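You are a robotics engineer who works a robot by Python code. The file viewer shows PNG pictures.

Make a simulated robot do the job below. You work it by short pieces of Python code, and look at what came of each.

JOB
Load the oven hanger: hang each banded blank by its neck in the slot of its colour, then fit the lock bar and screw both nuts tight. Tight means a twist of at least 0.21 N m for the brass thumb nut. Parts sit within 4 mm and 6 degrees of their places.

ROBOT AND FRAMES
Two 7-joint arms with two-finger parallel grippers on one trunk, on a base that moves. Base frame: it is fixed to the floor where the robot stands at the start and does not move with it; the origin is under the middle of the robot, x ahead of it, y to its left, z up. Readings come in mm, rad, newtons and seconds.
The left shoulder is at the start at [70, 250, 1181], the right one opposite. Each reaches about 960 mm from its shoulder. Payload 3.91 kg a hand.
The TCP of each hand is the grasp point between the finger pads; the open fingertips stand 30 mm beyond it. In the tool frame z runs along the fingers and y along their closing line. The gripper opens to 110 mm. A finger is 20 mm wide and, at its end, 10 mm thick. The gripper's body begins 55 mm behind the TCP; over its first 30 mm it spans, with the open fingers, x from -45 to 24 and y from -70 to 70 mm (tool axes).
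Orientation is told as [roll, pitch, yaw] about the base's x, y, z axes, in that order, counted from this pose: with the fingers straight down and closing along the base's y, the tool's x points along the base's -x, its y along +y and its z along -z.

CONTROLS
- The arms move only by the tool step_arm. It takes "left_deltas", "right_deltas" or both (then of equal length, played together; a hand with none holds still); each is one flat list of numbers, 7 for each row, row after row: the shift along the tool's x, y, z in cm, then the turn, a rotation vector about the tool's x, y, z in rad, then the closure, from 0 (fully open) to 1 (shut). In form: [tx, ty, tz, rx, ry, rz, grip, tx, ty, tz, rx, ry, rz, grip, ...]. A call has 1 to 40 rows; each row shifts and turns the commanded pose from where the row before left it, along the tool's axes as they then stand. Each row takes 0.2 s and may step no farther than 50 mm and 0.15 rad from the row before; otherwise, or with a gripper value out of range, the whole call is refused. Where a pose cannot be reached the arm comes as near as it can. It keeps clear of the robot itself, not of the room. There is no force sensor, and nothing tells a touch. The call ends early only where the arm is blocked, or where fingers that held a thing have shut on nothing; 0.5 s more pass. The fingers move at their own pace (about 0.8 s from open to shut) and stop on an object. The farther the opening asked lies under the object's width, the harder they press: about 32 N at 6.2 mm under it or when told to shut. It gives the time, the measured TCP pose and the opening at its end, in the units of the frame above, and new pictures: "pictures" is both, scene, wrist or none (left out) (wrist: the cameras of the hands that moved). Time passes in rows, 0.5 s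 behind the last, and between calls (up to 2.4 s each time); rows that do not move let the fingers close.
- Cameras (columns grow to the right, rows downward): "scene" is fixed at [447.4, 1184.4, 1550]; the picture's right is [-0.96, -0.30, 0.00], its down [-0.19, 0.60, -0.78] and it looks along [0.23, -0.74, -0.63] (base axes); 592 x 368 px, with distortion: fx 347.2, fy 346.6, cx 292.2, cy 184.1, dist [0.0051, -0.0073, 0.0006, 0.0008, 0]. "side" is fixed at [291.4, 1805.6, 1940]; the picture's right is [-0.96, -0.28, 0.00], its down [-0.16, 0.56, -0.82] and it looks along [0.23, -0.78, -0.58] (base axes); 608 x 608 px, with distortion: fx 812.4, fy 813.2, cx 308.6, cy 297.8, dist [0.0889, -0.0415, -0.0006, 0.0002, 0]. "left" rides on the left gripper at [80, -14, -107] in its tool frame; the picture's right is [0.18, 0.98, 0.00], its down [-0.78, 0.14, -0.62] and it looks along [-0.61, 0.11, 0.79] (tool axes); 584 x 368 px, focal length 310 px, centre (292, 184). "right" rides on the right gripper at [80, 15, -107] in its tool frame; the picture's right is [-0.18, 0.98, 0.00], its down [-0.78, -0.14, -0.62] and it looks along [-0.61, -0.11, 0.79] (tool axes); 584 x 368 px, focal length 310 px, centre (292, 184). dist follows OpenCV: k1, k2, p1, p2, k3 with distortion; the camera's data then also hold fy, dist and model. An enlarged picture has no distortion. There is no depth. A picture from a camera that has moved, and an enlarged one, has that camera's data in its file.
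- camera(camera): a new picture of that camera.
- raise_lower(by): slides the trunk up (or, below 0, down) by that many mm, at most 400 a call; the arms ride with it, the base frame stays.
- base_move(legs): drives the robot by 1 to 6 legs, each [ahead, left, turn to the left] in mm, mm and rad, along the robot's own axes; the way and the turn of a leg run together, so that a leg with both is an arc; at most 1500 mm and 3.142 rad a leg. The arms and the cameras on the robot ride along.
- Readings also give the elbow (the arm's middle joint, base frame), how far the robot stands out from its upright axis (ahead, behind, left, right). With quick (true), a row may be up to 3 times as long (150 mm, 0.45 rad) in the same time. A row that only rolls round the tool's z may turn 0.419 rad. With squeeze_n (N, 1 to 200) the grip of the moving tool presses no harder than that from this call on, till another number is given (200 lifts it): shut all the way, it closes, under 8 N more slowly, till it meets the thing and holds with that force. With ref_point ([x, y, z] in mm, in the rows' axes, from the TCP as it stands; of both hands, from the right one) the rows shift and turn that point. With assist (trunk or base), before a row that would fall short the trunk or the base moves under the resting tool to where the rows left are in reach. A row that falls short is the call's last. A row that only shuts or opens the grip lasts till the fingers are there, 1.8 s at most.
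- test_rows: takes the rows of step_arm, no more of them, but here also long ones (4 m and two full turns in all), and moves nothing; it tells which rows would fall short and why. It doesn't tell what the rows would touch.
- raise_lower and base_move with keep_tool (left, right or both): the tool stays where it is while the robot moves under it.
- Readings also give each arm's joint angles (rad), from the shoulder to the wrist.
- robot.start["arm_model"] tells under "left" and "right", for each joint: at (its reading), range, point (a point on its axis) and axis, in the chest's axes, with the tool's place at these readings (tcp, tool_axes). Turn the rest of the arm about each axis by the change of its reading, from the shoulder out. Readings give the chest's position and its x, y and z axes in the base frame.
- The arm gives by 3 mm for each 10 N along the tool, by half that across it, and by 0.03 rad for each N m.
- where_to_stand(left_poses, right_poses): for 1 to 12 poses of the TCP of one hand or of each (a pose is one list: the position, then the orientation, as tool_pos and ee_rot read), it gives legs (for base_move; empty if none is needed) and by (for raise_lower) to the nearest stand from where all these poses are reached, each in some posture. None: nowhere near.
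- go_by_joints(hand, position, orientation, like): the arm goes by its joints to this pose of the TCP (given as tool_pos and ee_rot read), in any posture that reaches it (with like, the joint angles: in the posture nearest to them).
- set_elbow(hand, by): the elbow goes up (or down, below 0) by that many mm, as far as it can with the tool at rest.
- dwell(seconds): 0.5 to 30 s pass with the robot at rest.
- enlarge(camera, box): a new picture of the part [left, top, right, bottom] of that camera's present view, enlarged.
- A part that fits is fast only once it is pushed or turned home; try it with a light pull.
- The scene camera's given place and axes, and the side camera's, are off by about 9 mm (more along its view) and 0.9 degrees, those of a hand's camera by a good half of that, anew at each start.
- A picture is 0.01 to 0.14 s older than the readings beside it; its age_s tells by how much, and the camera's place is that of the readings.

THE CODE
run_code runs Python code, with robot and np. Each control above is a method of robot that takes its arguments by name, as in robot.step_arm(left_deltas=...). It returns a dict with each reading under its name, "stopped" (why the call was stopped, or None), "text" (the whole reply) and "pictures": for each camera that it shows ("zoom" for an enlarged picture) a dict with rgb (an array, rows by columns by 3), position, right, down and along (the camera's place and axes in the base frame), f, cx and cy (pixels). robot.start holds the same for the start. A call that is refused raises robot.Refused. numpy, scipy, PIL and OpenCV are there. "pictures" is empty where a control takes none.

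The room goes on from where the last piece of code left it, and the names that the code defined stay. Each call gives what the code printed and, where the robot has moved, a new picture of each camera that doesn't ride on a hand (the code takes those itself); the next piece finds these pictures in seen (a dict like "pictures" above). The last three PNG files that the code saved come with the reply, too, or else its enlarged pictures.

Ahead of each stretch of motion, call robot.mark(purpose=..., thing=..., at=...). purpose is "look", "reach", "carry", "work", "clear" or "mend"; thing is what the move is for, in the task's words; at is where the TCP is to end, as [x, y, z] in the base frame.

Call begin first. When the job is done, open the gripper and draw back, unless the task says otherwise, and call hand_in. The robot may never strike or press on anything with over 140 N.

Request:
begin()

```text
The code runs in /workdir/runs/start0.
time_s: 0.0
left_tool_pos: [646.8, 291.7, 1170.3]
left_ee_rot: [-0.001, 0.003, 0.002]
left_finger_gap: 110.1
left_joint angles: [1.754, 0.754, -1.377, 1.456, -1.471, 1.901, -2.41]
left_elbow: [367.1, 509.5, 1241.9]
right_tool_pos: [471.2, -170.0, 1227.0]
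right_ee_rot: [0.0, 0.003, 0.001]
right_finger_gap: 109.9
right_joint angles: [1.777, 0.689, -1.152, 1.941, -1.196, 2.011, -1.772]
right_elbow: [386.0, -489.0, 1255.3]
trunk travel left (down, up): [-616.0, 324.0]
robot x, y, heading: [1.4, -0.2, -0.001]
stands out: [703.0, 290.0, 589.0, 570.0]
chest position: [4.3, -0.4, 1180.5]
chest axes: [[1.0, 0.0, -0.0041], [0.0, 1.0, -0.0003], [0.0041, 0.0003, 1.0]]
at 0 s; pictures: scene, side
```

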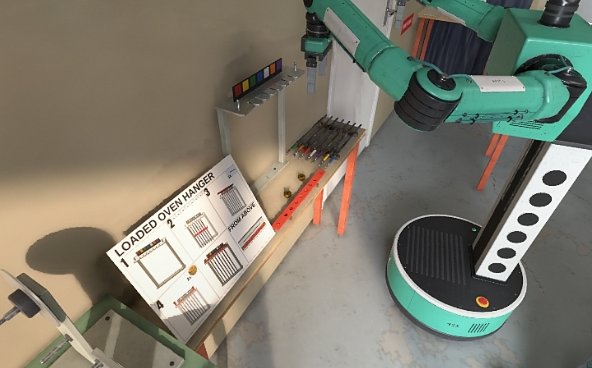

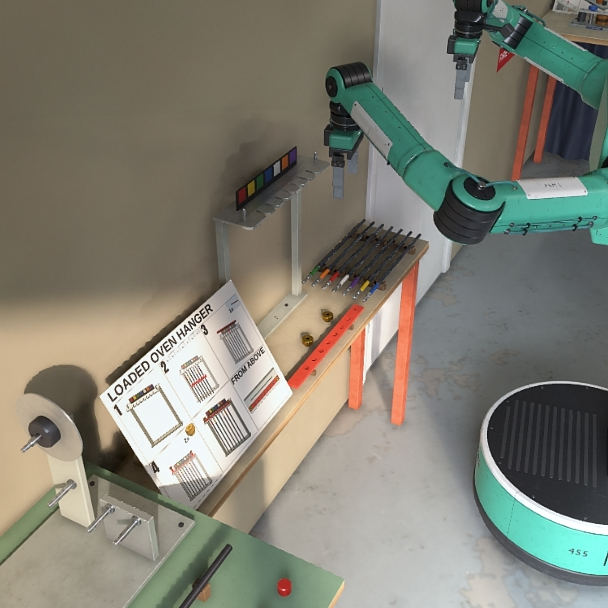

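```python
from PIL import Image
import json
def save(p,name,scale=1):
    im=Image.fromarray(np.asarray(p['rgb']).astype(np.uint8))
    if scale!=1: im=im.resize((int(im.width*scale),int(im.height*scale)),Image.LANCZOS)
    im.save(name)
print(robot.start.keys())
print(robot.start['arm_model'])
z1=robot.enlarge(camera='side',box=[90,270,310,520]); print(z1['text']); print({k:v for k,v in z1['pictures']['zoom'].items() if k!='rgb'}, z1['pictures']['zoom']['rgb'].shape)
z2=robot.enlarge(camera='side',box=[200,130,350,280])
z3=robot.enlarge(camera='side',box=[280,200,440,360])
```

```text
dict_keys(['stopped', 'text', 'time_s', 'left_tool_pos', 'left_ee_rot', 'left_finger_gap', 'left_joint angles', 'left_elbow', 'right_tool_pos', 'right_ee_rot', 'right_finger_gap', 'right_joint angles', 'right_elbow', 'trunk travel left (down, up)', 'robot x, y, heading', 'stands out', 'chest position', 'chest axes', 'pictures', 'arm_model'])
{'left': {'at': [1.75423, 0.75433, -1.37637, 1.45578, -1.47114, 1.90031, -2.4096], 'range': [[-1.15192, 2.96706], [-0.40143, 2.56563], [-2.56563, 2.56563], [0.03491, 2.51327], [-2.86234, 2.86234], [-2.00713, 2.00713], [-3.00197, 3.00197]], 'point': [[65.1, 174.1, 0.7], [65.1, 249.7, 0.7], [151.0, 331.8, 17.0], [364.0, 509.3, 61.4], [459.9, 449.7, 102.2], [636.6, 290.8, 184.9], [637.0, 290.8, 129.9]], 'axis': [[0.0, -1.0, -0.0003], [-0.1864, -0.0003, 0.9825], [-0.7159, -0.6848, -0.136], [0.3129, -0.1405, -0.9393], [-0.7022, 0.6318, -0.3284], [0.6675, 0.7446, 0.0051], [-0.0071, -0.0005, 1.0]], 'slides': [False, False, False, False, False, False, False], 'tcp': [637.9, 290.9, -5.1], 'tool_axes': [[-1.0, -0.001, -0.0071], [-0.001, 1.0, 0.0005], [0.0071, 0.0005, -1.0]]}, 'right': {'at': [1.77622, 0.68993, -1.15104, 1.94081, -1.19642, 2.00992, -1.77238], 'range':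 [[-1.15192, 2.96706], [-0.40143, 2.56563], [-2.56563, 2.56563], [0.03491, 2.51327], [-2.86234, 2.86234], [-2.00713, 2.00713], [-3.00197, 3.00197]], 'point': [[65.1, -174.7, 0.6], [65.1, -250.3, 0.5], [155.7, -326.7, 19.8], [376.6, -490.9, 75.0], [415.2, -392.6, 132.3], [460.1, -169.5, 239.6], [460.5, -169.5, 184.6]], 'axis': [[0.0, -1.0, -0.0003], [0.208, 0.0003, -0.9781], [0.7544, -0.6365, 0.1603], [-0.4436, -0.3145, 0.8392], [0.1781, 0.8868, 0.4265], [-0.9797, 0.2002, -0.0071], [0.0073, 0.0002, -1.0]], 'slides': [False, False, False, False, False, False, False], 'tcp': [461.4, -169.5, 49.6], 'tool_axes': [[-1.0, 0.0, -0.0073], [0.0, 1.0, 0.0002], [0.0073, 0.0002, -1.0]]}}
2.45 times; it has an f, cx and cy of its own
{'position': array([ 291.4, 1805.6, 1940. ]), 'right': array([-0.9603, -0.2791,  0.    ]), 'down': array([-0.1616,  0.5562, -0.8152]), 'along': array([ 0.2275, -0.7828, -0.5792]), 'f': 1988.2, 'cx': 568.1, 'cy': 67.8, 'age_s': 0.024} (608, 608, 3)
at 0 s; pictures: 002_zoom.png, 003_zoom.png, 004_zoom.png
```

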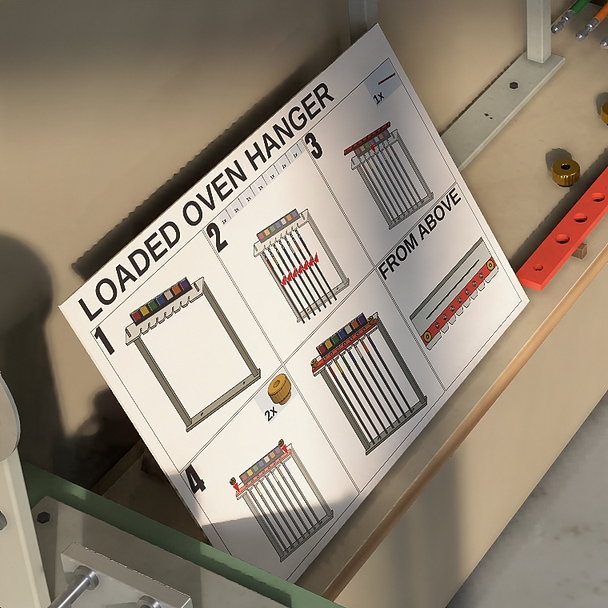

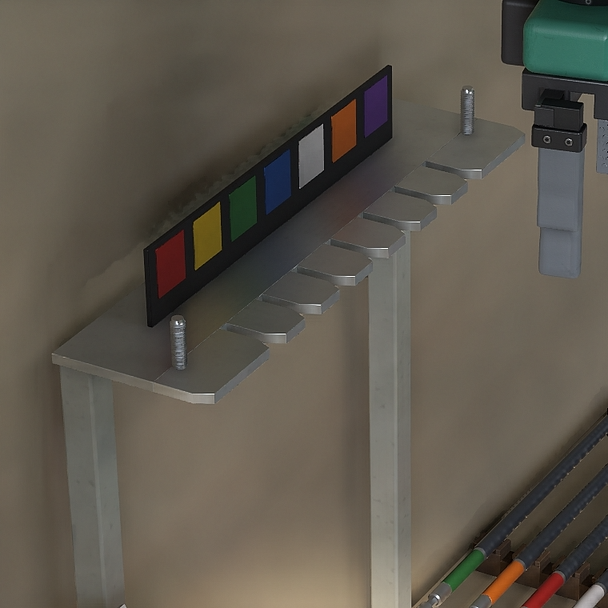

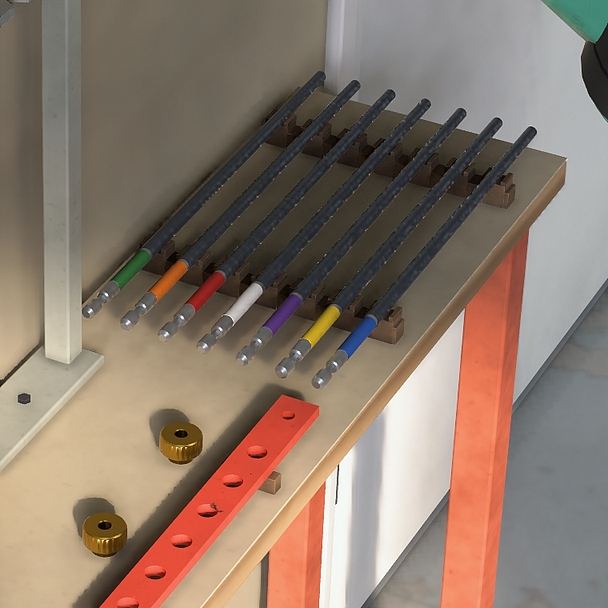

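```python
for c in ['left','right']:
    r=robot.camera(camera=c); p=r['pictures'][c]; save(p,f'{c}0.png',2)
    print({k:v for k,v in p.items() if k!='rgb'})
z4=robot.enlarge(camera='side',box=[195,350,295,450]); save(z4['pictures']['zoom'],'z.png')
for c in ['scene','side']: print({k:v for k,v in robot.start['pictures'][c].items() if k!='rgb'})
```

```text
{'position': array([ 567.7,  275.8, 1277.1]), 'right': array([-1.783e-01,  9.840e-01, -6.000e-04]), 'down': array([0.7759, 0.141 , 0.6148]), 'along': array([ 0.6051,  0.1092, -0.7886]), 'f': 309.8, 'cx': 292.0, 'cy': 184.0, 'age_s': 0.047}
{'position': array([ 391. , -154.7, 1335.5]), 'right': array([ 0.1773,  0.9842, -0.0027]), 'down': array([ 0.7761, -0.1381,  0.6153]), 'along': array([ 0.6052, -0.1112, -0.7883]), 'f': 309.8, 'cx': 292.0, 'cy': 184.0, 'age_s': 0.023}
{'position': array([ 447.4, 1184.4, 1550. ]), 'right': array([-0.9551, -0.2963,  0.    ]), 'down': array([-0.1866,  0.6013, -0.777 ]), 'along': array([ 0.2302, -0.7421, -0.6296]), 'f': 347.2, 'cx': 292.2, 'cy': 184.1, 'fy': 346.6, 'dist': array([ 0.0051, -0.0073,  0.0006,  0.0008,  0.    ]), 'model': 'radial', 'age_s': 0.022}
{'position': array([ 291.4, 1805.6, 1940. ]), 'right': array([-0.9603, -0.2791,  0.    ]), 'down': array([-0.1616,  0.5562, -0.8152]), 'along': array([ 0.2275, -0.7828, -0.5792]), 'f': 812.4, 'cx': 308.6, 'cy': 297.8, 'fy': 813.2, 'dist': array([ 0.0889, -0.0415, -0.0006,  0.0002,  0.    ]), 'model': 'radial', 'age_s': 0.024}
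at 0 s; pictures: left0.png, right0.png, z.png
```

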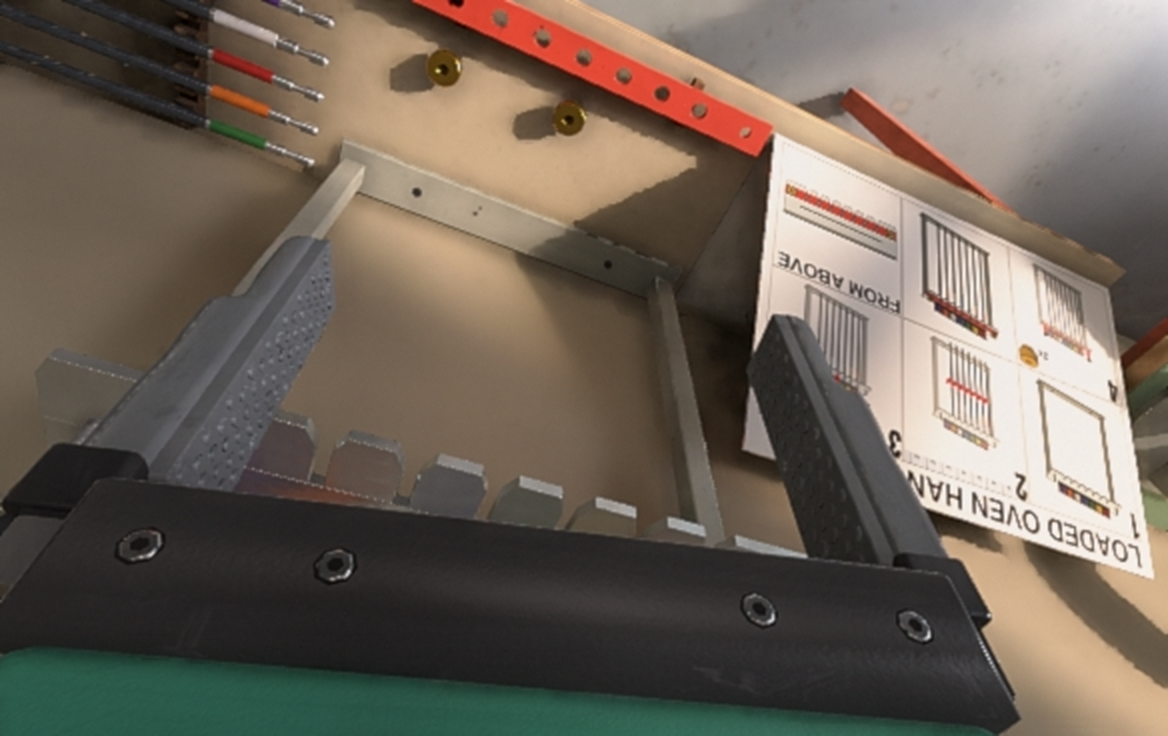

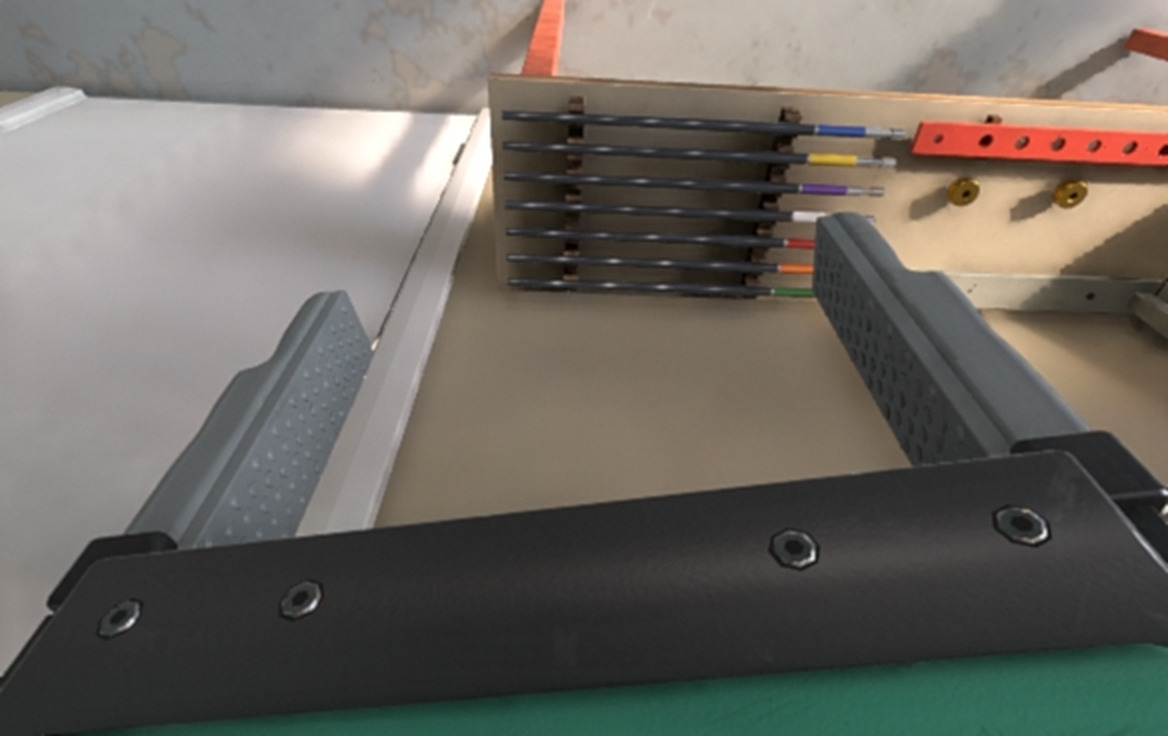

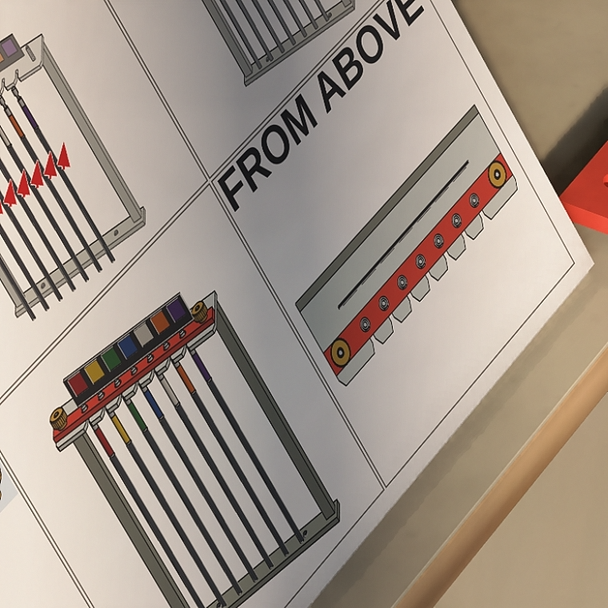

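```python
import cv2
from scipy.spatial.transform import Rotation as Rot
from scipy.optimize import least_squares
Z={}
def zoom(cam,box,name,show=True,scale=1):
    p=robot.enlarge(camera=cam,box=[int(b) for b in box])['pictures']['zoom']; p['cam']=cam; Z[name]=p
    if show: save(p,name+'.png',scale)
    return p
def ray(p,u,v):
    if 'dist' in p:
        K=np.array([[p['f'],0,p['cx']],[0,p['fy'],p['cy']],[0,0,1]])
        x,y=cv2.undistortPoints(np.array([[[u,v]]],float),K,np.array(p['dist']))[0,0]
    else: x=(u-p['cx'])/p['f']; y=(v-p['cy'])/p['f']
    d=np.array(p['right'])*x+np.array(p['down'])*y+np.array(p['along'])
    return np.array(p['position'],float),d/np.linalg.norm(d)
def proj(p,X):
    d=np.asarray(X,float)-p['position']; z=d@p['along']
    return np.array([p['cx']+p['f']*(d@p['right'])/z,p['cy']+p['f']*(d@p['down'])/z]).T
def tri(obs):
    A=np.zeros((3,3));b=np.zeros(3);R=[]
    for p,u,v in obs:
        o,d=ray(p,u,v);M=np.eye(3)-np.outer(d,d);A+=M;b+=M@o;R.append((o,M))
    X=np.linalg.solve(A,b)
    return X,[round(float(np.linalg.norm(M@(X-o))),1) for o,M in R]
def onz(p,u,v,z):
    o,d=ray(p,u,v);return o+d*(z-o[2])/d[2]
np.set_printoptions(precision=3,suppress=True,linewidth=150)
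for n,z in (('sA',z1),('sB',z2),('sC',z3)):
    Z[n]=z['pictures']['zoom'];Z[n]['cam']='side'
p=zoom('scene',[210,50,310,120],'cA'); print(p['rgb'].shape)
zoom('scene',[275,105,375,175],'cB')
zoom('scene',[245,155,345,240],'cC')
```

```text
(373, 592, 3)
at 0 s; pictures: cA.png, cB.png, cC.png
```

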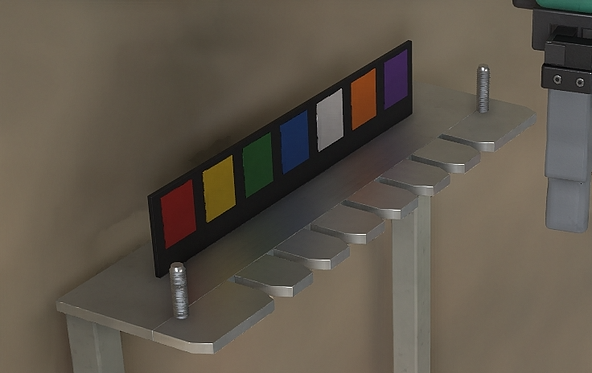

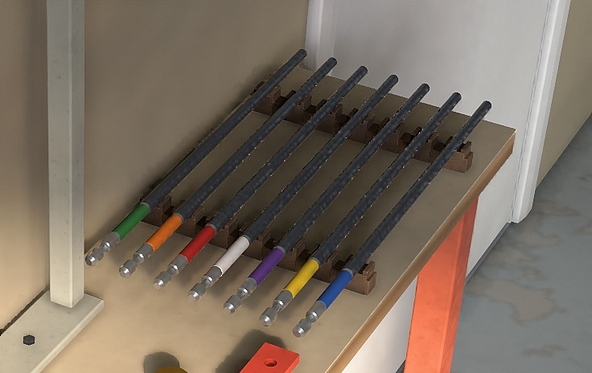

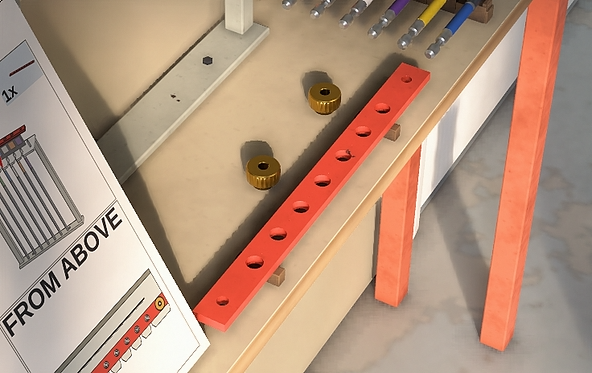

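```python
zoom('right',[370,40,500,160],'rA',scale=1)
zoom('right',[235,25,365,155],'rB',scale=1)
zoom('right',[454,40,584,170],'rC',scale=1)
print(Z['rA']['rgb'].shape)
```

```text
(368, 584, 3)
at 0 s; pictures: rA.png, rB.png, rC.png
```

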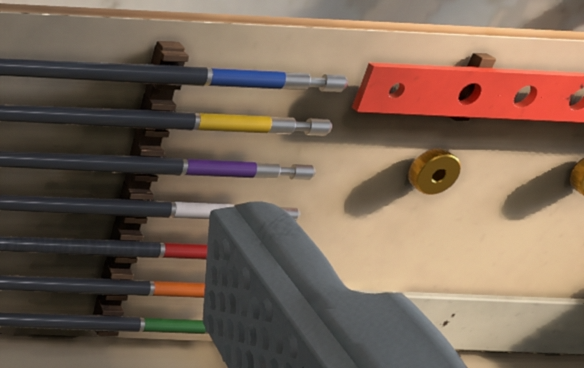

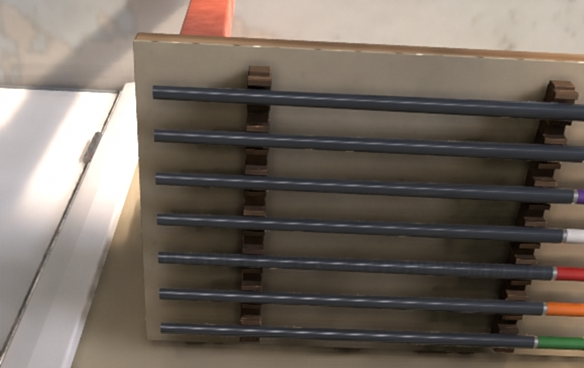

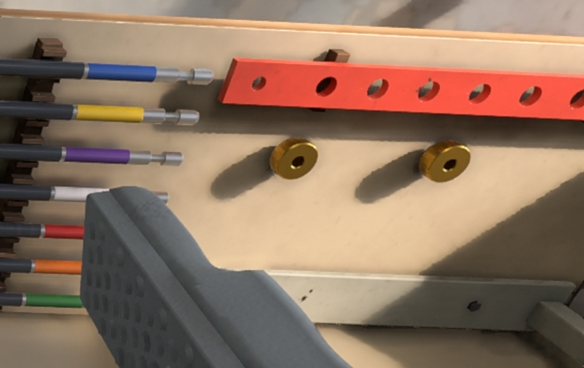

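```python
zoom('left',[90,0,220,130],'lA',scale=1)
zoom('left',[200,0,400,200],'lB',scale=1)
zoom('left',[130,130,410,310],'lC',scale=1)
print(Z['lC']['rgb'].shape)
```

```text
(368, 584, 3)
at 0 s; pictures: lA.png, lB.png, lC.png
```

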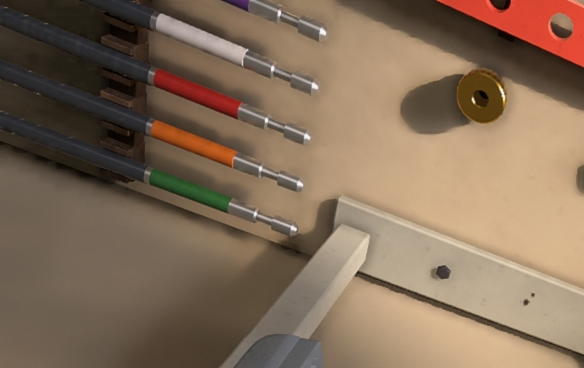

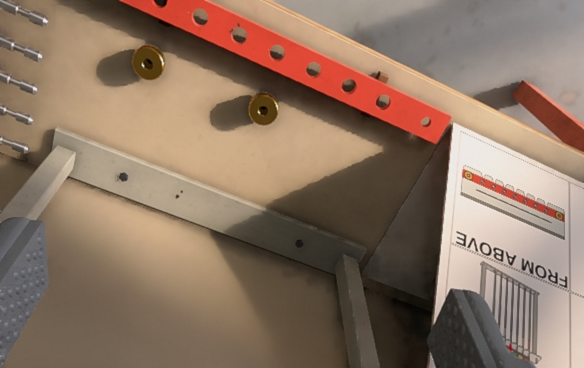

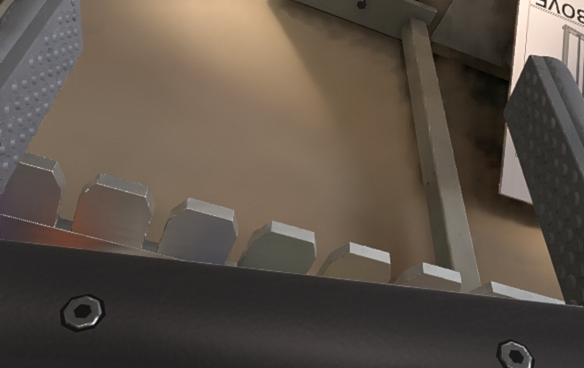

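```python
OBS={
'nut1':[('sC',181,433),('cC',324,93),('rC',297,162),('lA',482,97)],
'nut2':[('sC',105,525),('cC',263,166),('rC',450,164),('lB',263,110)],
'bs1':[('sC',288,414),('cC',406,79),('rC',259,83)],
'bs2':[('cC',222,301),('lB',426,121)],
'h1':[('cC',382,108),('sC',257,452),('rC',326,86)],
'h2':[('cC',363,131),('sC',233,481),('rC',377,88),('lB',200,17)],
'h3':[('cC',343,155),('sC',207,511),('rC',428,91),('lB',239,35)],
'h4':[('cC',322,181),('sC',181,541),('rC',479,93),('lB',277,53)],
'h5':[('cC',301,207),('sC',155,572),('rC',530,96),('lB',313,70)],
'h6':[('cC',278,234),('lB',348,86)],
'h7':[('cC',255,262),('lB',383,102)],
'bolt1':[('sC',24,398),('cC',207,60),('lA',443,272)],
'bolt2':[('lB',299,244),('rC',474,306)],
'studLt':[('sB',179,319),('cA',178,266)],
'studRt':[('sB',468,89),('cA',483,68)],
'studLb':[('sB',180,366),('cA',180,316)],
'studRb':[('sB',467,132),('cA',482,110)],
'hd_green':[('sC',86,313),('cB',89,261),('lA',297,231)],
'hd_orange':[('sC',125,324),('cB',123,272),('lA',302,186)],
'hd_red':[('sC',163,336),('cB',157,284),('lA',310,138)],
'hd_white':[('sC',202,348),('cB',192,295),('lA',318,88),('rA',299,213)],
'hd_purple':[('sC',241,360),('cB',228,308),('lA',326,34),('rA',315,172)],
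'hd_yellow':[('sC',280,372),('cB',264,320),('rA',332,127)],
'hd_blue':[('sC',317,384),('cB',298,332),('rA',346,83)],
'tl_green':[('sC',321,75),('cB',303,52),('rB',161,328)],
'tl_orange':[('sC',356,84),('cB',333,61),('rB',160,294)],
'tl_red':[('sC',391,93),('cB',364,69),('rB',159,257)],
'tl_white':[('sC',426,102),('cB',394,77),('rB',158,218)],
'tl_purple':[('sC',461,111),('cB',426,87),('rB',156,178)],
'tl_yellow':[('sC',497,121),('cB',457,95),('rB',155,136)],
'tl_blue':[('sC',531,130),('cB',487,104),('rB',153,92)],
}
for k,o in OBS.items():
    print(k,*tri([(Z[n],u,v) for n,u,v in o]))
def corr(p,c):
    q=dict(p); B=np.array([p['right'],p['down'],p['along']]).T
    B2=B@Rot.from_rotvec(c[3:6]).as_matrix()
    q['position']=np.array(p['position'])+B@c[:3]; q['right'],q['down'],q['along']=B2.T
    return q
cams=['scene','side','left','right']
sig={'scene':[5,5,8,.009,.009,.009],'side':[5,5,8,.009,.009,.009],'left':[3,3,4,.005,.005,.005],'right':[3,3,4,.005,.005,.005]}
def BA(OBS,extra=None,verbose=True):
    keys=list(OBS); X0=[tri([(Z[n],u,v) for n,u,v in OBS[k]])[0] for k in keys]
    def unpack(x): return {c:x[6*i:6*i+6] for i,c in enumerate(cams)},dict(zip(keys,x[24:].reshape(-1,3)))
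    def res(x):
        C,P=unpack(x); r=[C[c]/np.array(sig[c]) for c in cams]; Q={}
        for k in keys:
            for n,u,v in OBS[k]:
                if n not in Q: Q[n]=corr(Z[n],C[Z[n]['cam']])
                r.append((proj(Q[n],P[k])-[u,v])/1.0)
        if extra: r.append(np.array(extra(C,P)))
        return np.concatenate(r)
    s=least_squares(res,np.concatenate([np.zeros(24),np.ravel(X0)]),loss='soft_l1',x_scale='jac')
    C,P=unpack(s.x)
    if verbose:
        print('rms',np.sqrt(np.mean(s.fun**2)))
        for c in cams: print(c,C[c])
        for k in keys: print(k,P[k].round(1),[np.round(proj(corr(Z[n],C[Z[n]['cam']]),P[k])-[u,v],1).tolist() for n,u,v in OBS[k]])
    return C,P
C,P=BA(OBS)
```

```text
nut1 [711.897 184.377 722.706] [18.6, 24.0, 4.1, 6.1]
nut2 [733.192 292.955 722.356] [19.0, 23.8, 4.6, 5.7]
bs1 [649.471 147.072 725.284] [18.9, 23.3, 6.5]
bs2 [715.722 440.792 741.045] [10.3, 10.3]
h1 [659.641 192.875 724.654] [23.5, 19.3, 6.2]
h2 [665.676 226.743 724.229] [23.9, 19.4, 4.8, 4.9]
h3 [673.777 261.653 723.848] [23.8, 19.4, 4.6, 5.2]
h4 [681.771 296.801 723.326] [23.2, 18.7, 4.8, 5.0]
h5 [689.556 331.548 723.267] [22.7, 18.8, 4.4, 4.9]
h6 [697.735 361.744 743.755] [9.6, 9.6]
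h7 [705.304 396.241 743.318] [9.5, 9.5]
bolt1 [830.448 159.817 712.626] [20.3, 25.3, 8.1]
bolt2 [862.957 352.962 718.401] [0.6, 0.6]
studLt [ 763.707  576.468 1219.212] [12.5, 12.5]
studRt [ 674.455  435.263 1269.12 ] [1.5, 1.5]
studLb [ 765.632  574.683 1194.981] [13.2, 13.2]
studRb [ 664.76   469.812 1264.549] [1.9, 1.9]
hd_green [811.398  72.828 730.434] [20.8, 25.1, 7.9]
hd_orange [781.846  78.431 730.403] [20.8, 24.8, 7.6]
hd_red [752.387  85.585 730.522] [20.7, 24.6, 7.7]
hd_white [721.181  92.939 730.464] [19.9, 26.1, 5.4, 5.8]
hd_purple [691.934  99.791 730.699] [19.9, 24.9, 5.2, 5.0]
hd_yellow [664.36  107.397 731.111] [19.9, 24.2, 6.6]
hd_blue [637.3   112.759 730.112] [19.9, 23.9, 6.4]
tl_green [ 729.143 -303.199  730.113] [22.5, 27.3, 7.8]
tl_orange [ 699.588 -296.349  729.99 ] [22.1, 26.6, 7.5]
tl_red [ 669.601 -289.148  730.554] [21.9, 26.5, 8.0]
tl_white [ 640.263 -282.029  730.991] [21.7, 26.7, 8.7]
tl_purple [ 610.971 -275.918  730.303] [21.0, 25.4, 8.4]
tl_yellow [ 581.919 -268.874  730.71 ] [21.5, 25.7, 8.2]
tl_blue [ 554.163 -262.831  730.224] [21.0, 25.3, 8.7]
rms 0.3969985155680555
scene [ 2.936  3.111 -5.697 -0.017  0.007 -0.005]
side [-2.553 -0.546  6.659  0.008  0.004  0.005]
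left [ 0.909  0.907 -3.625 -0.003  0.001 -0.   ]
right [-1.092 -0.066  3.17   0.     0.    -0.001]
nut1 [707.8 183.2 720. ] [[-0.1, 1.1], [0.5, -0.7], [0.4, -0.7], [-0.7, 0.9]]
nut2 [729.3 292.4 720.1] [[0.1, 0.1], [0.1, -0.1], [-0.1, 0.1], [0.2, 0.1]]
bs1 [643.6 145.3 722.3] [[-0.2, 0.5], [0.3, -0.6], [0.0, 0.1]]
bs2 [711.6 447.9 720.9] [[0.4, 0.2], [-0.1, 0.6]]
h1 [653.9 191.1 721.6] [[0.1, 0.1], [-0.2, -0.1], [-0.0, -0.1]]
h2 [661.6 225.9 721.4] [[0.1, 0.3], [-0.3, -0.3], [-0.0, 0.1], [0.1, -0.4]]
h3 [669.9 261.  721.1] [[-0.3, 0.5], [0.1, -0.5], [-0.1, -0.2], [0.0, 0.1]]
h4 [677.9 296.3 720.9] [[-0.3, -0.1], [0.2, 0.2], [0.1, 0.2], [-0.1, -0.3]]
h5 [685.7 331.2 721. ] [[-0.7, -0.4], [-0.1, 0.0], [-0.0, -0.4], [0.1, -0.4]]
h6 [693.6 366.1 720.5] [[-0.2, -0.1], [0.0, -0.2]]
h7 [701.1 401.9 721.5] [[-0.3, -0.1], [0.0, -0.4]]
bolt1 [824.2 160.9 711.7] [[0.3, 0.1], [0.4, 0.2], [-0.1, 0.7]]
bolt2 [868.9 356.3 709.5] [[0.0, -0.1], [-0.0, 0.0]]
studLt [ 828.4  416.7 1128.1] [[0.0, -0.1], [-0.0, 0.1]]
studRt [ 762.2  106.2 1124.7] [[-0.1, 0.0], [0.1, -0.0]]
studLb [ 827.3  422.1 1103.6] [[-0.1, 0.4], [0.1, -0.4]]
studRb [ 760.7  112.9 1100.9] [[0.2, -0.0], [-0.2, 0.0]]
hd_green [805.6  72.5 728. ] [[0.4, 0.0], [-0.2, 0.1], [-0.0, 0.2]]
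hd_orange [776.2  77.8 727.6] [[-0.2, -0.1], [0.2, 0.1], [0.0, -0.0]]
hd_red [746.7  84.7 727.4] [[-0.0, -0.0], [0.5, 0.2], [-0.0, 0.3]]
hd_white [717.2  91.5 727.5] [[-0.2, -0.3], [0.5, 1.1], [0.0, -0.5], [0.1, 1.9]]
hd_purple [687.8  98.3 727.7] [[-0.2, -0.6], [-0.1, 0.1], [0.7, -0.6], [-0.4, 0.3]]
hd_yellow [658.4 105.6 728. ] [[0.1, -0.4], [-0.1, 0.5], [-0.0, 0.0]]
hd_blue [631.4 111.  727. ] [[0.0, -0.7], [-0.3, 0.5], [-0.0, -0.3]]
tl_green [ 721.9 -304.3  726.8] [[-0.1, -0.2], [-0.2, -0.0], [-0.0, -0.4]]
tl_orange [ 692.5 -297.6  726.6] [[-0.5, 0.0], [-0.1, -0.5], [-0.0, -0.8]]
tl_red [ 662.6 -290.5  727. ] [[-0.0, -0.0], [-0.2, -0.2], [-0.0, -0.3]]
tl_white [ 633.3 -283.6  727.2] [[0.1, 0.1], [0.5, 0.3], [0.0, 0.6]]
tl_purple [ 604.2 -277.5  726.5] [[0.6, 0.7], [-0.4, -0.7], [0.0, 0.2]]
tl_yellow [ 575.2 -270.7  726.7] [[-0.0, -0.1], [-0.2, -0.0], [-0.0, -0.2]]
tl_blue [ 547.4 -264.7  726. ] [[0.4, 0.4], [0.2, -0.2], [0.1, 0.5]]
at 0 s; pictures: none, as the robot has not moved
```

```python
import time
zoom('side',[205,165,285,245],'sD',scale=2)
zoom('side',[258,135,338,215],'sE',scale=2)
zoom('left',[110,180,290,280],'lD',scale=2)
```

```text
at 0 s; pictures: sD.png, sE.png, lD.png
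```

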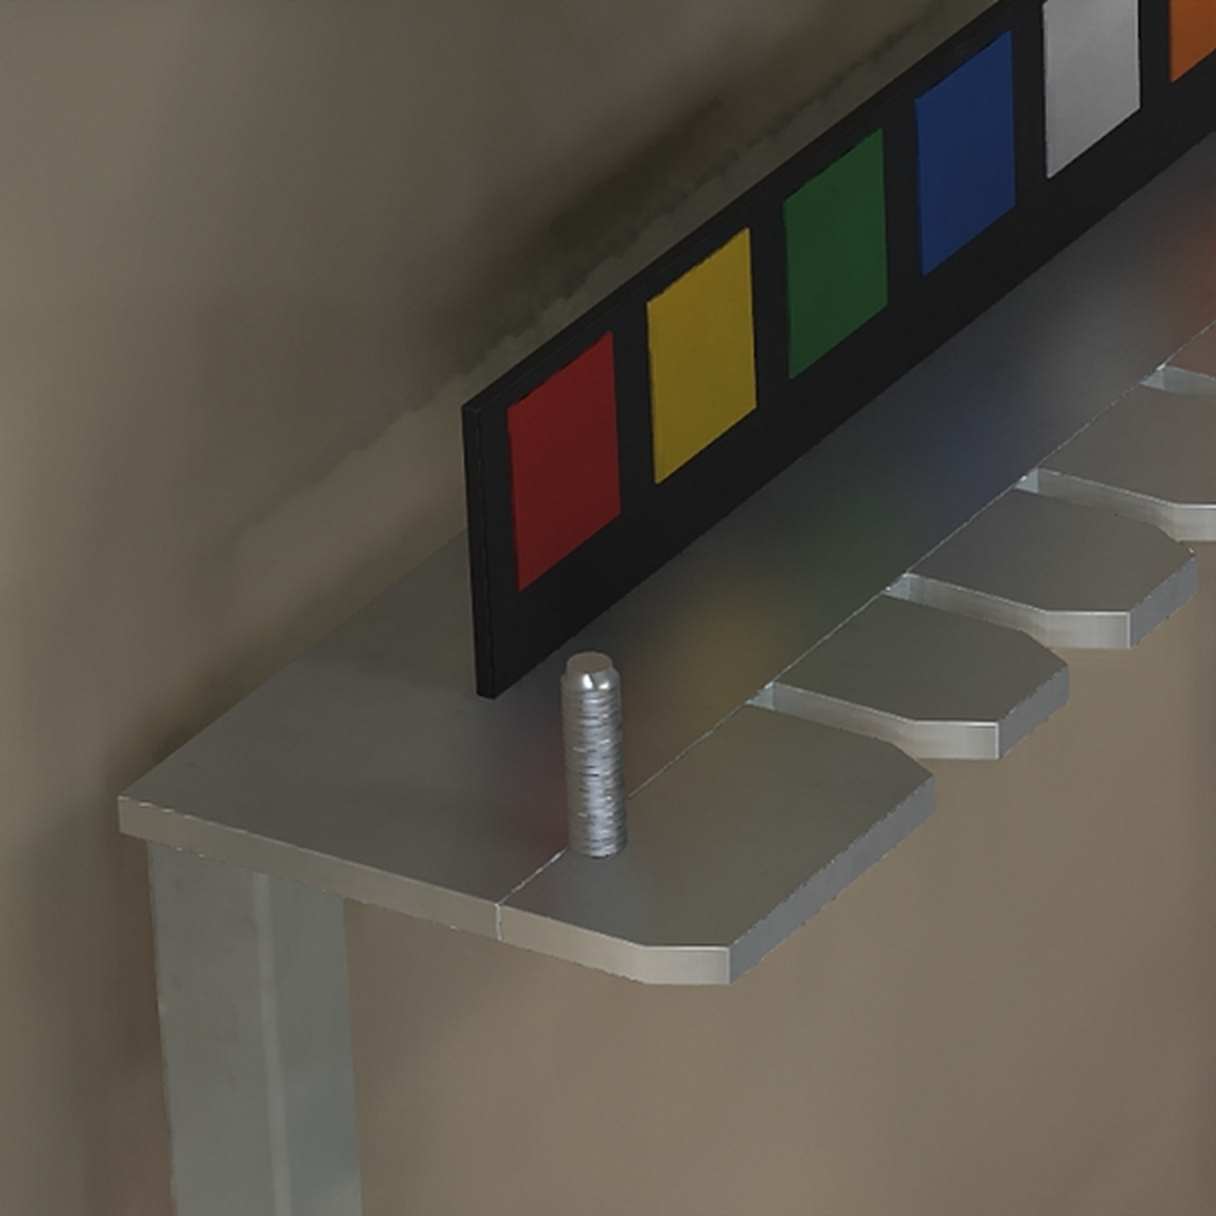

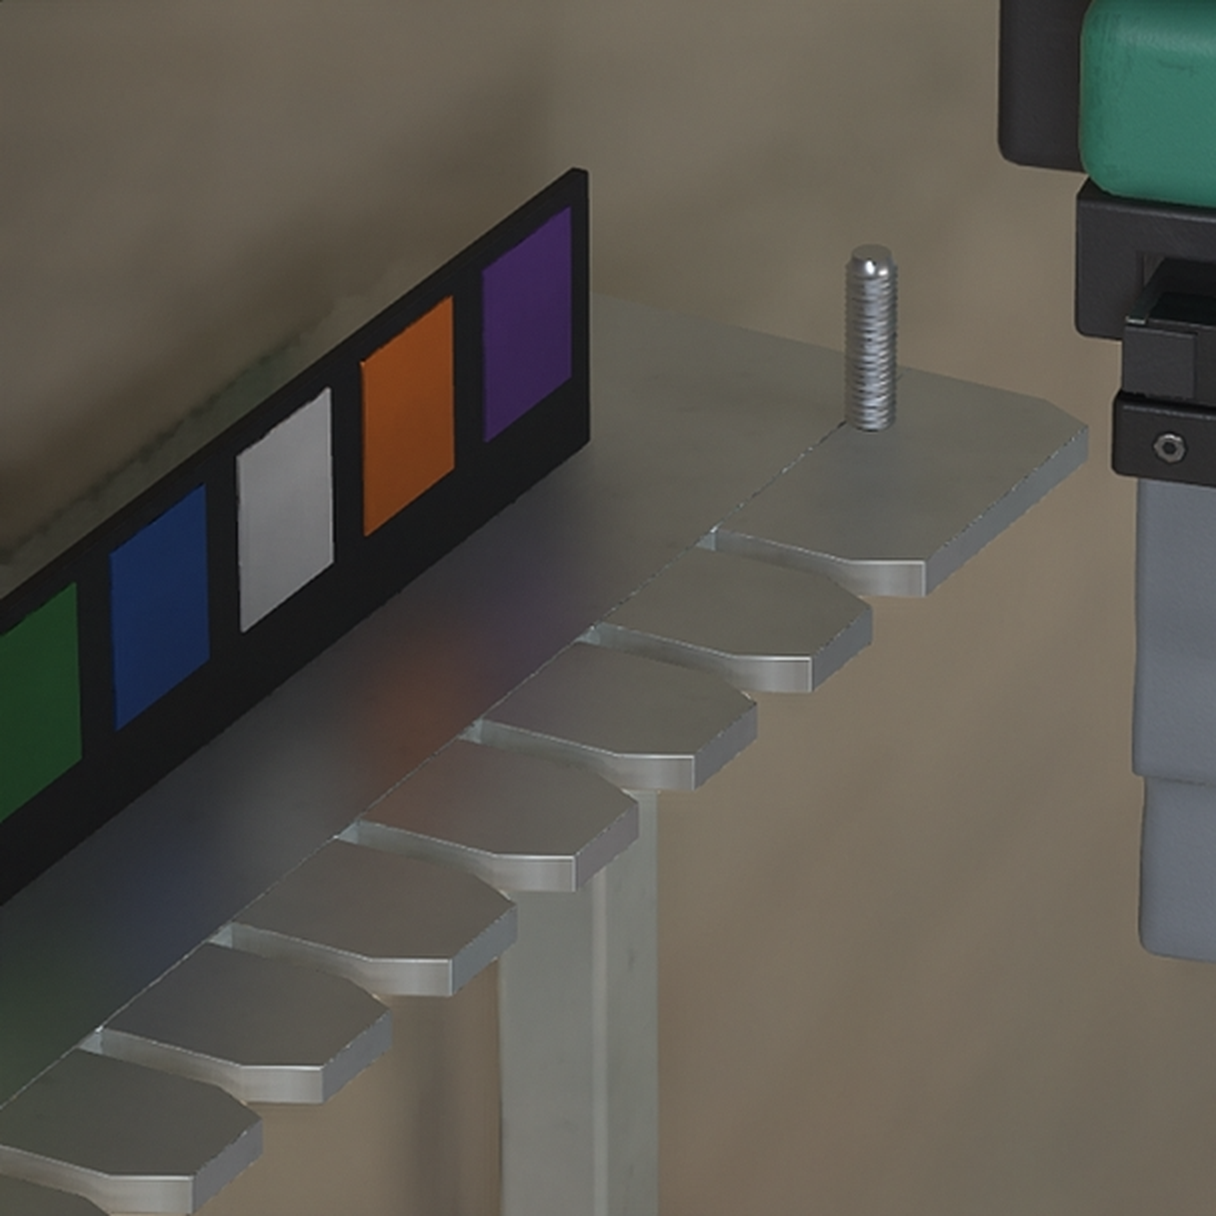

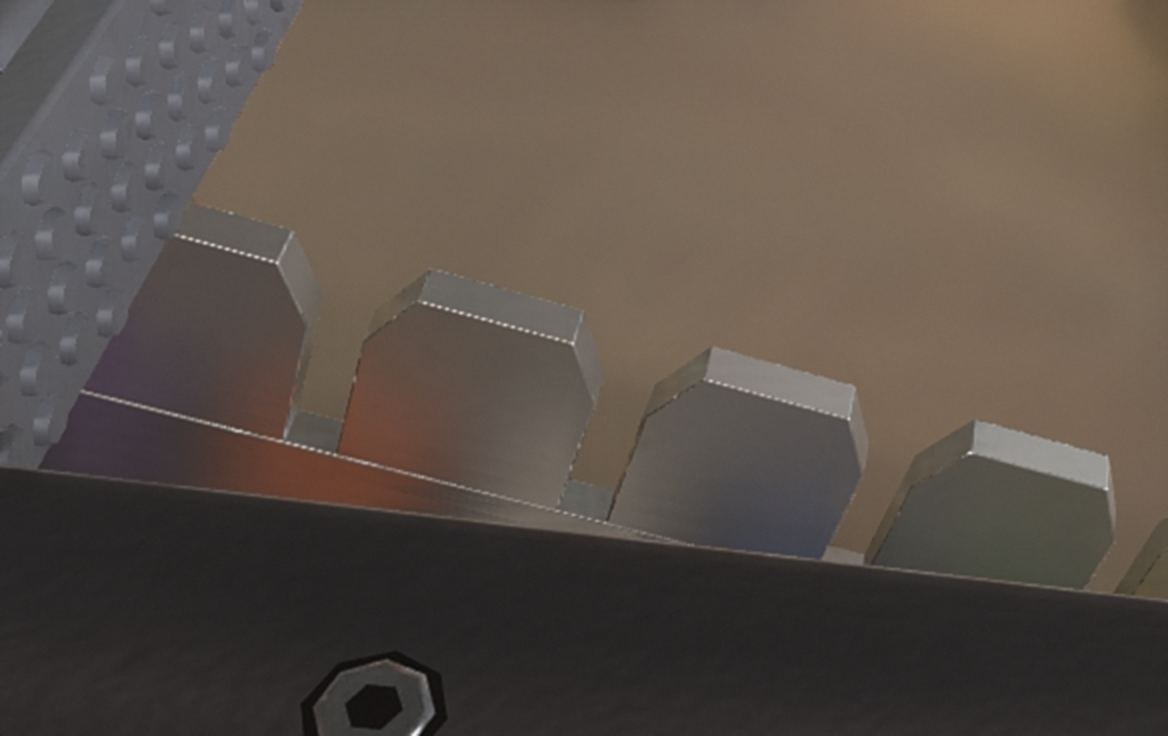

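```python
zoom('scene',[213,78,277,118],'cD',scale=2)
zoom('scene',[248,54,312,94],'cE',scale=2)
zoom('left',[240,200,420,300],'lE',scale=2)
```

```text
at 0 s; pictures: cD.png, cE.png, lE.png
```

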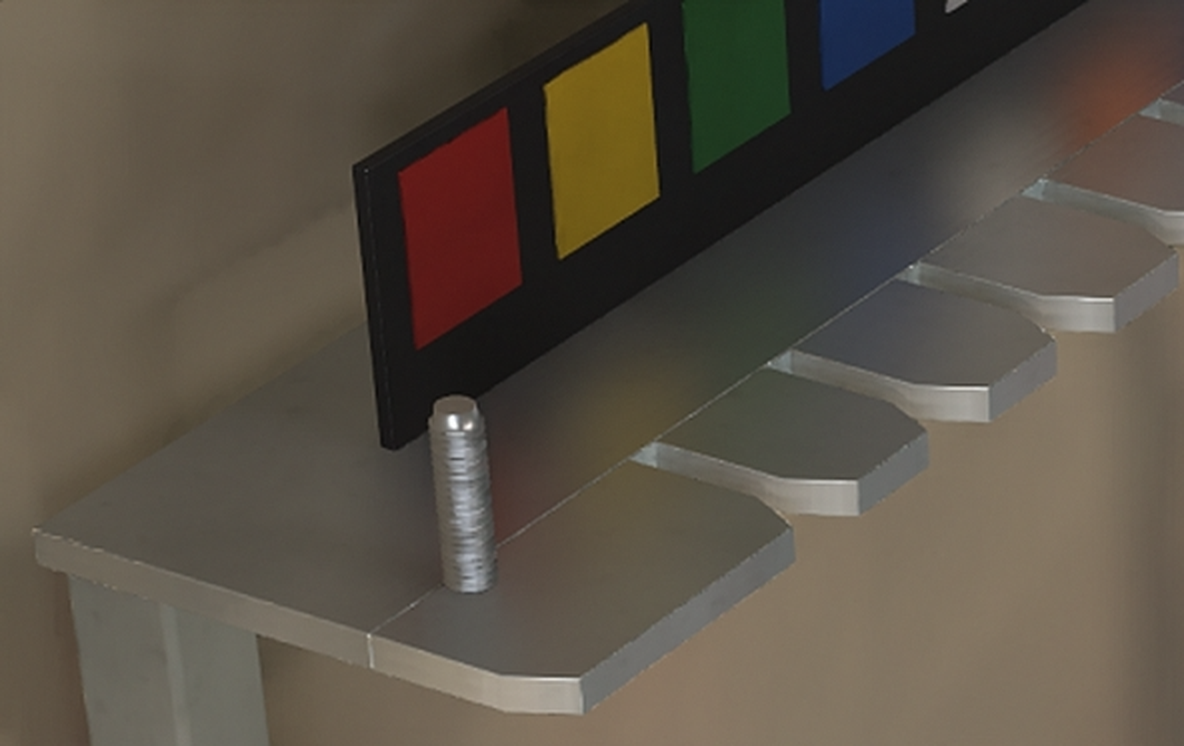

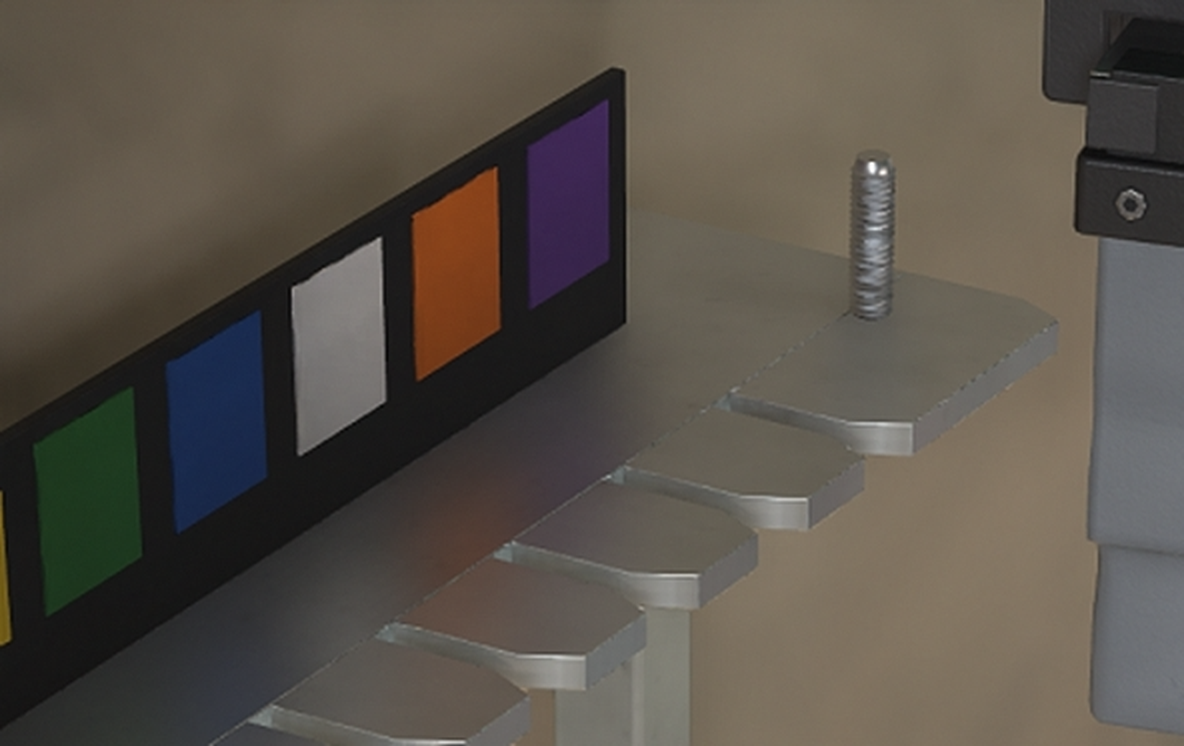

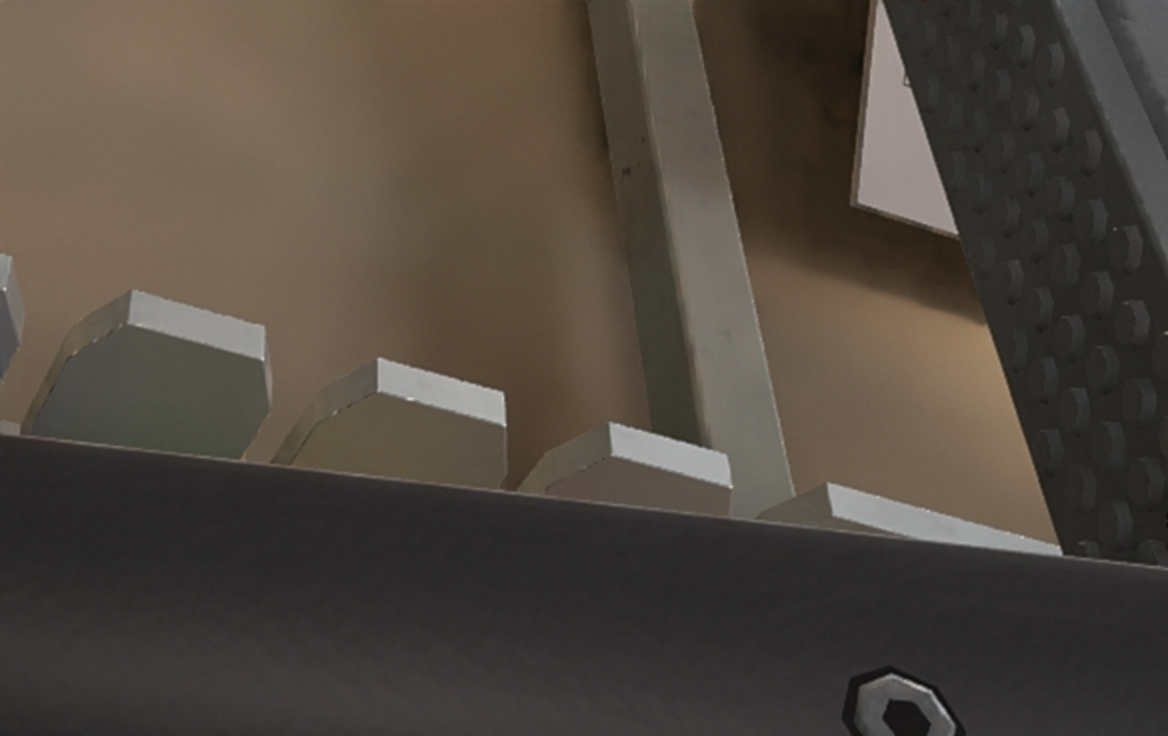

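```python
zoom('left',[0,160,100,223],'lF',scale=2)
zoom('left',[95,25,185,90],'lG',scale=2)
zoom('side',[292,290,372,370],'sF',scale=2)
```

```text
at 0 s; pictures: lF.png, lG.png, sF.png
```

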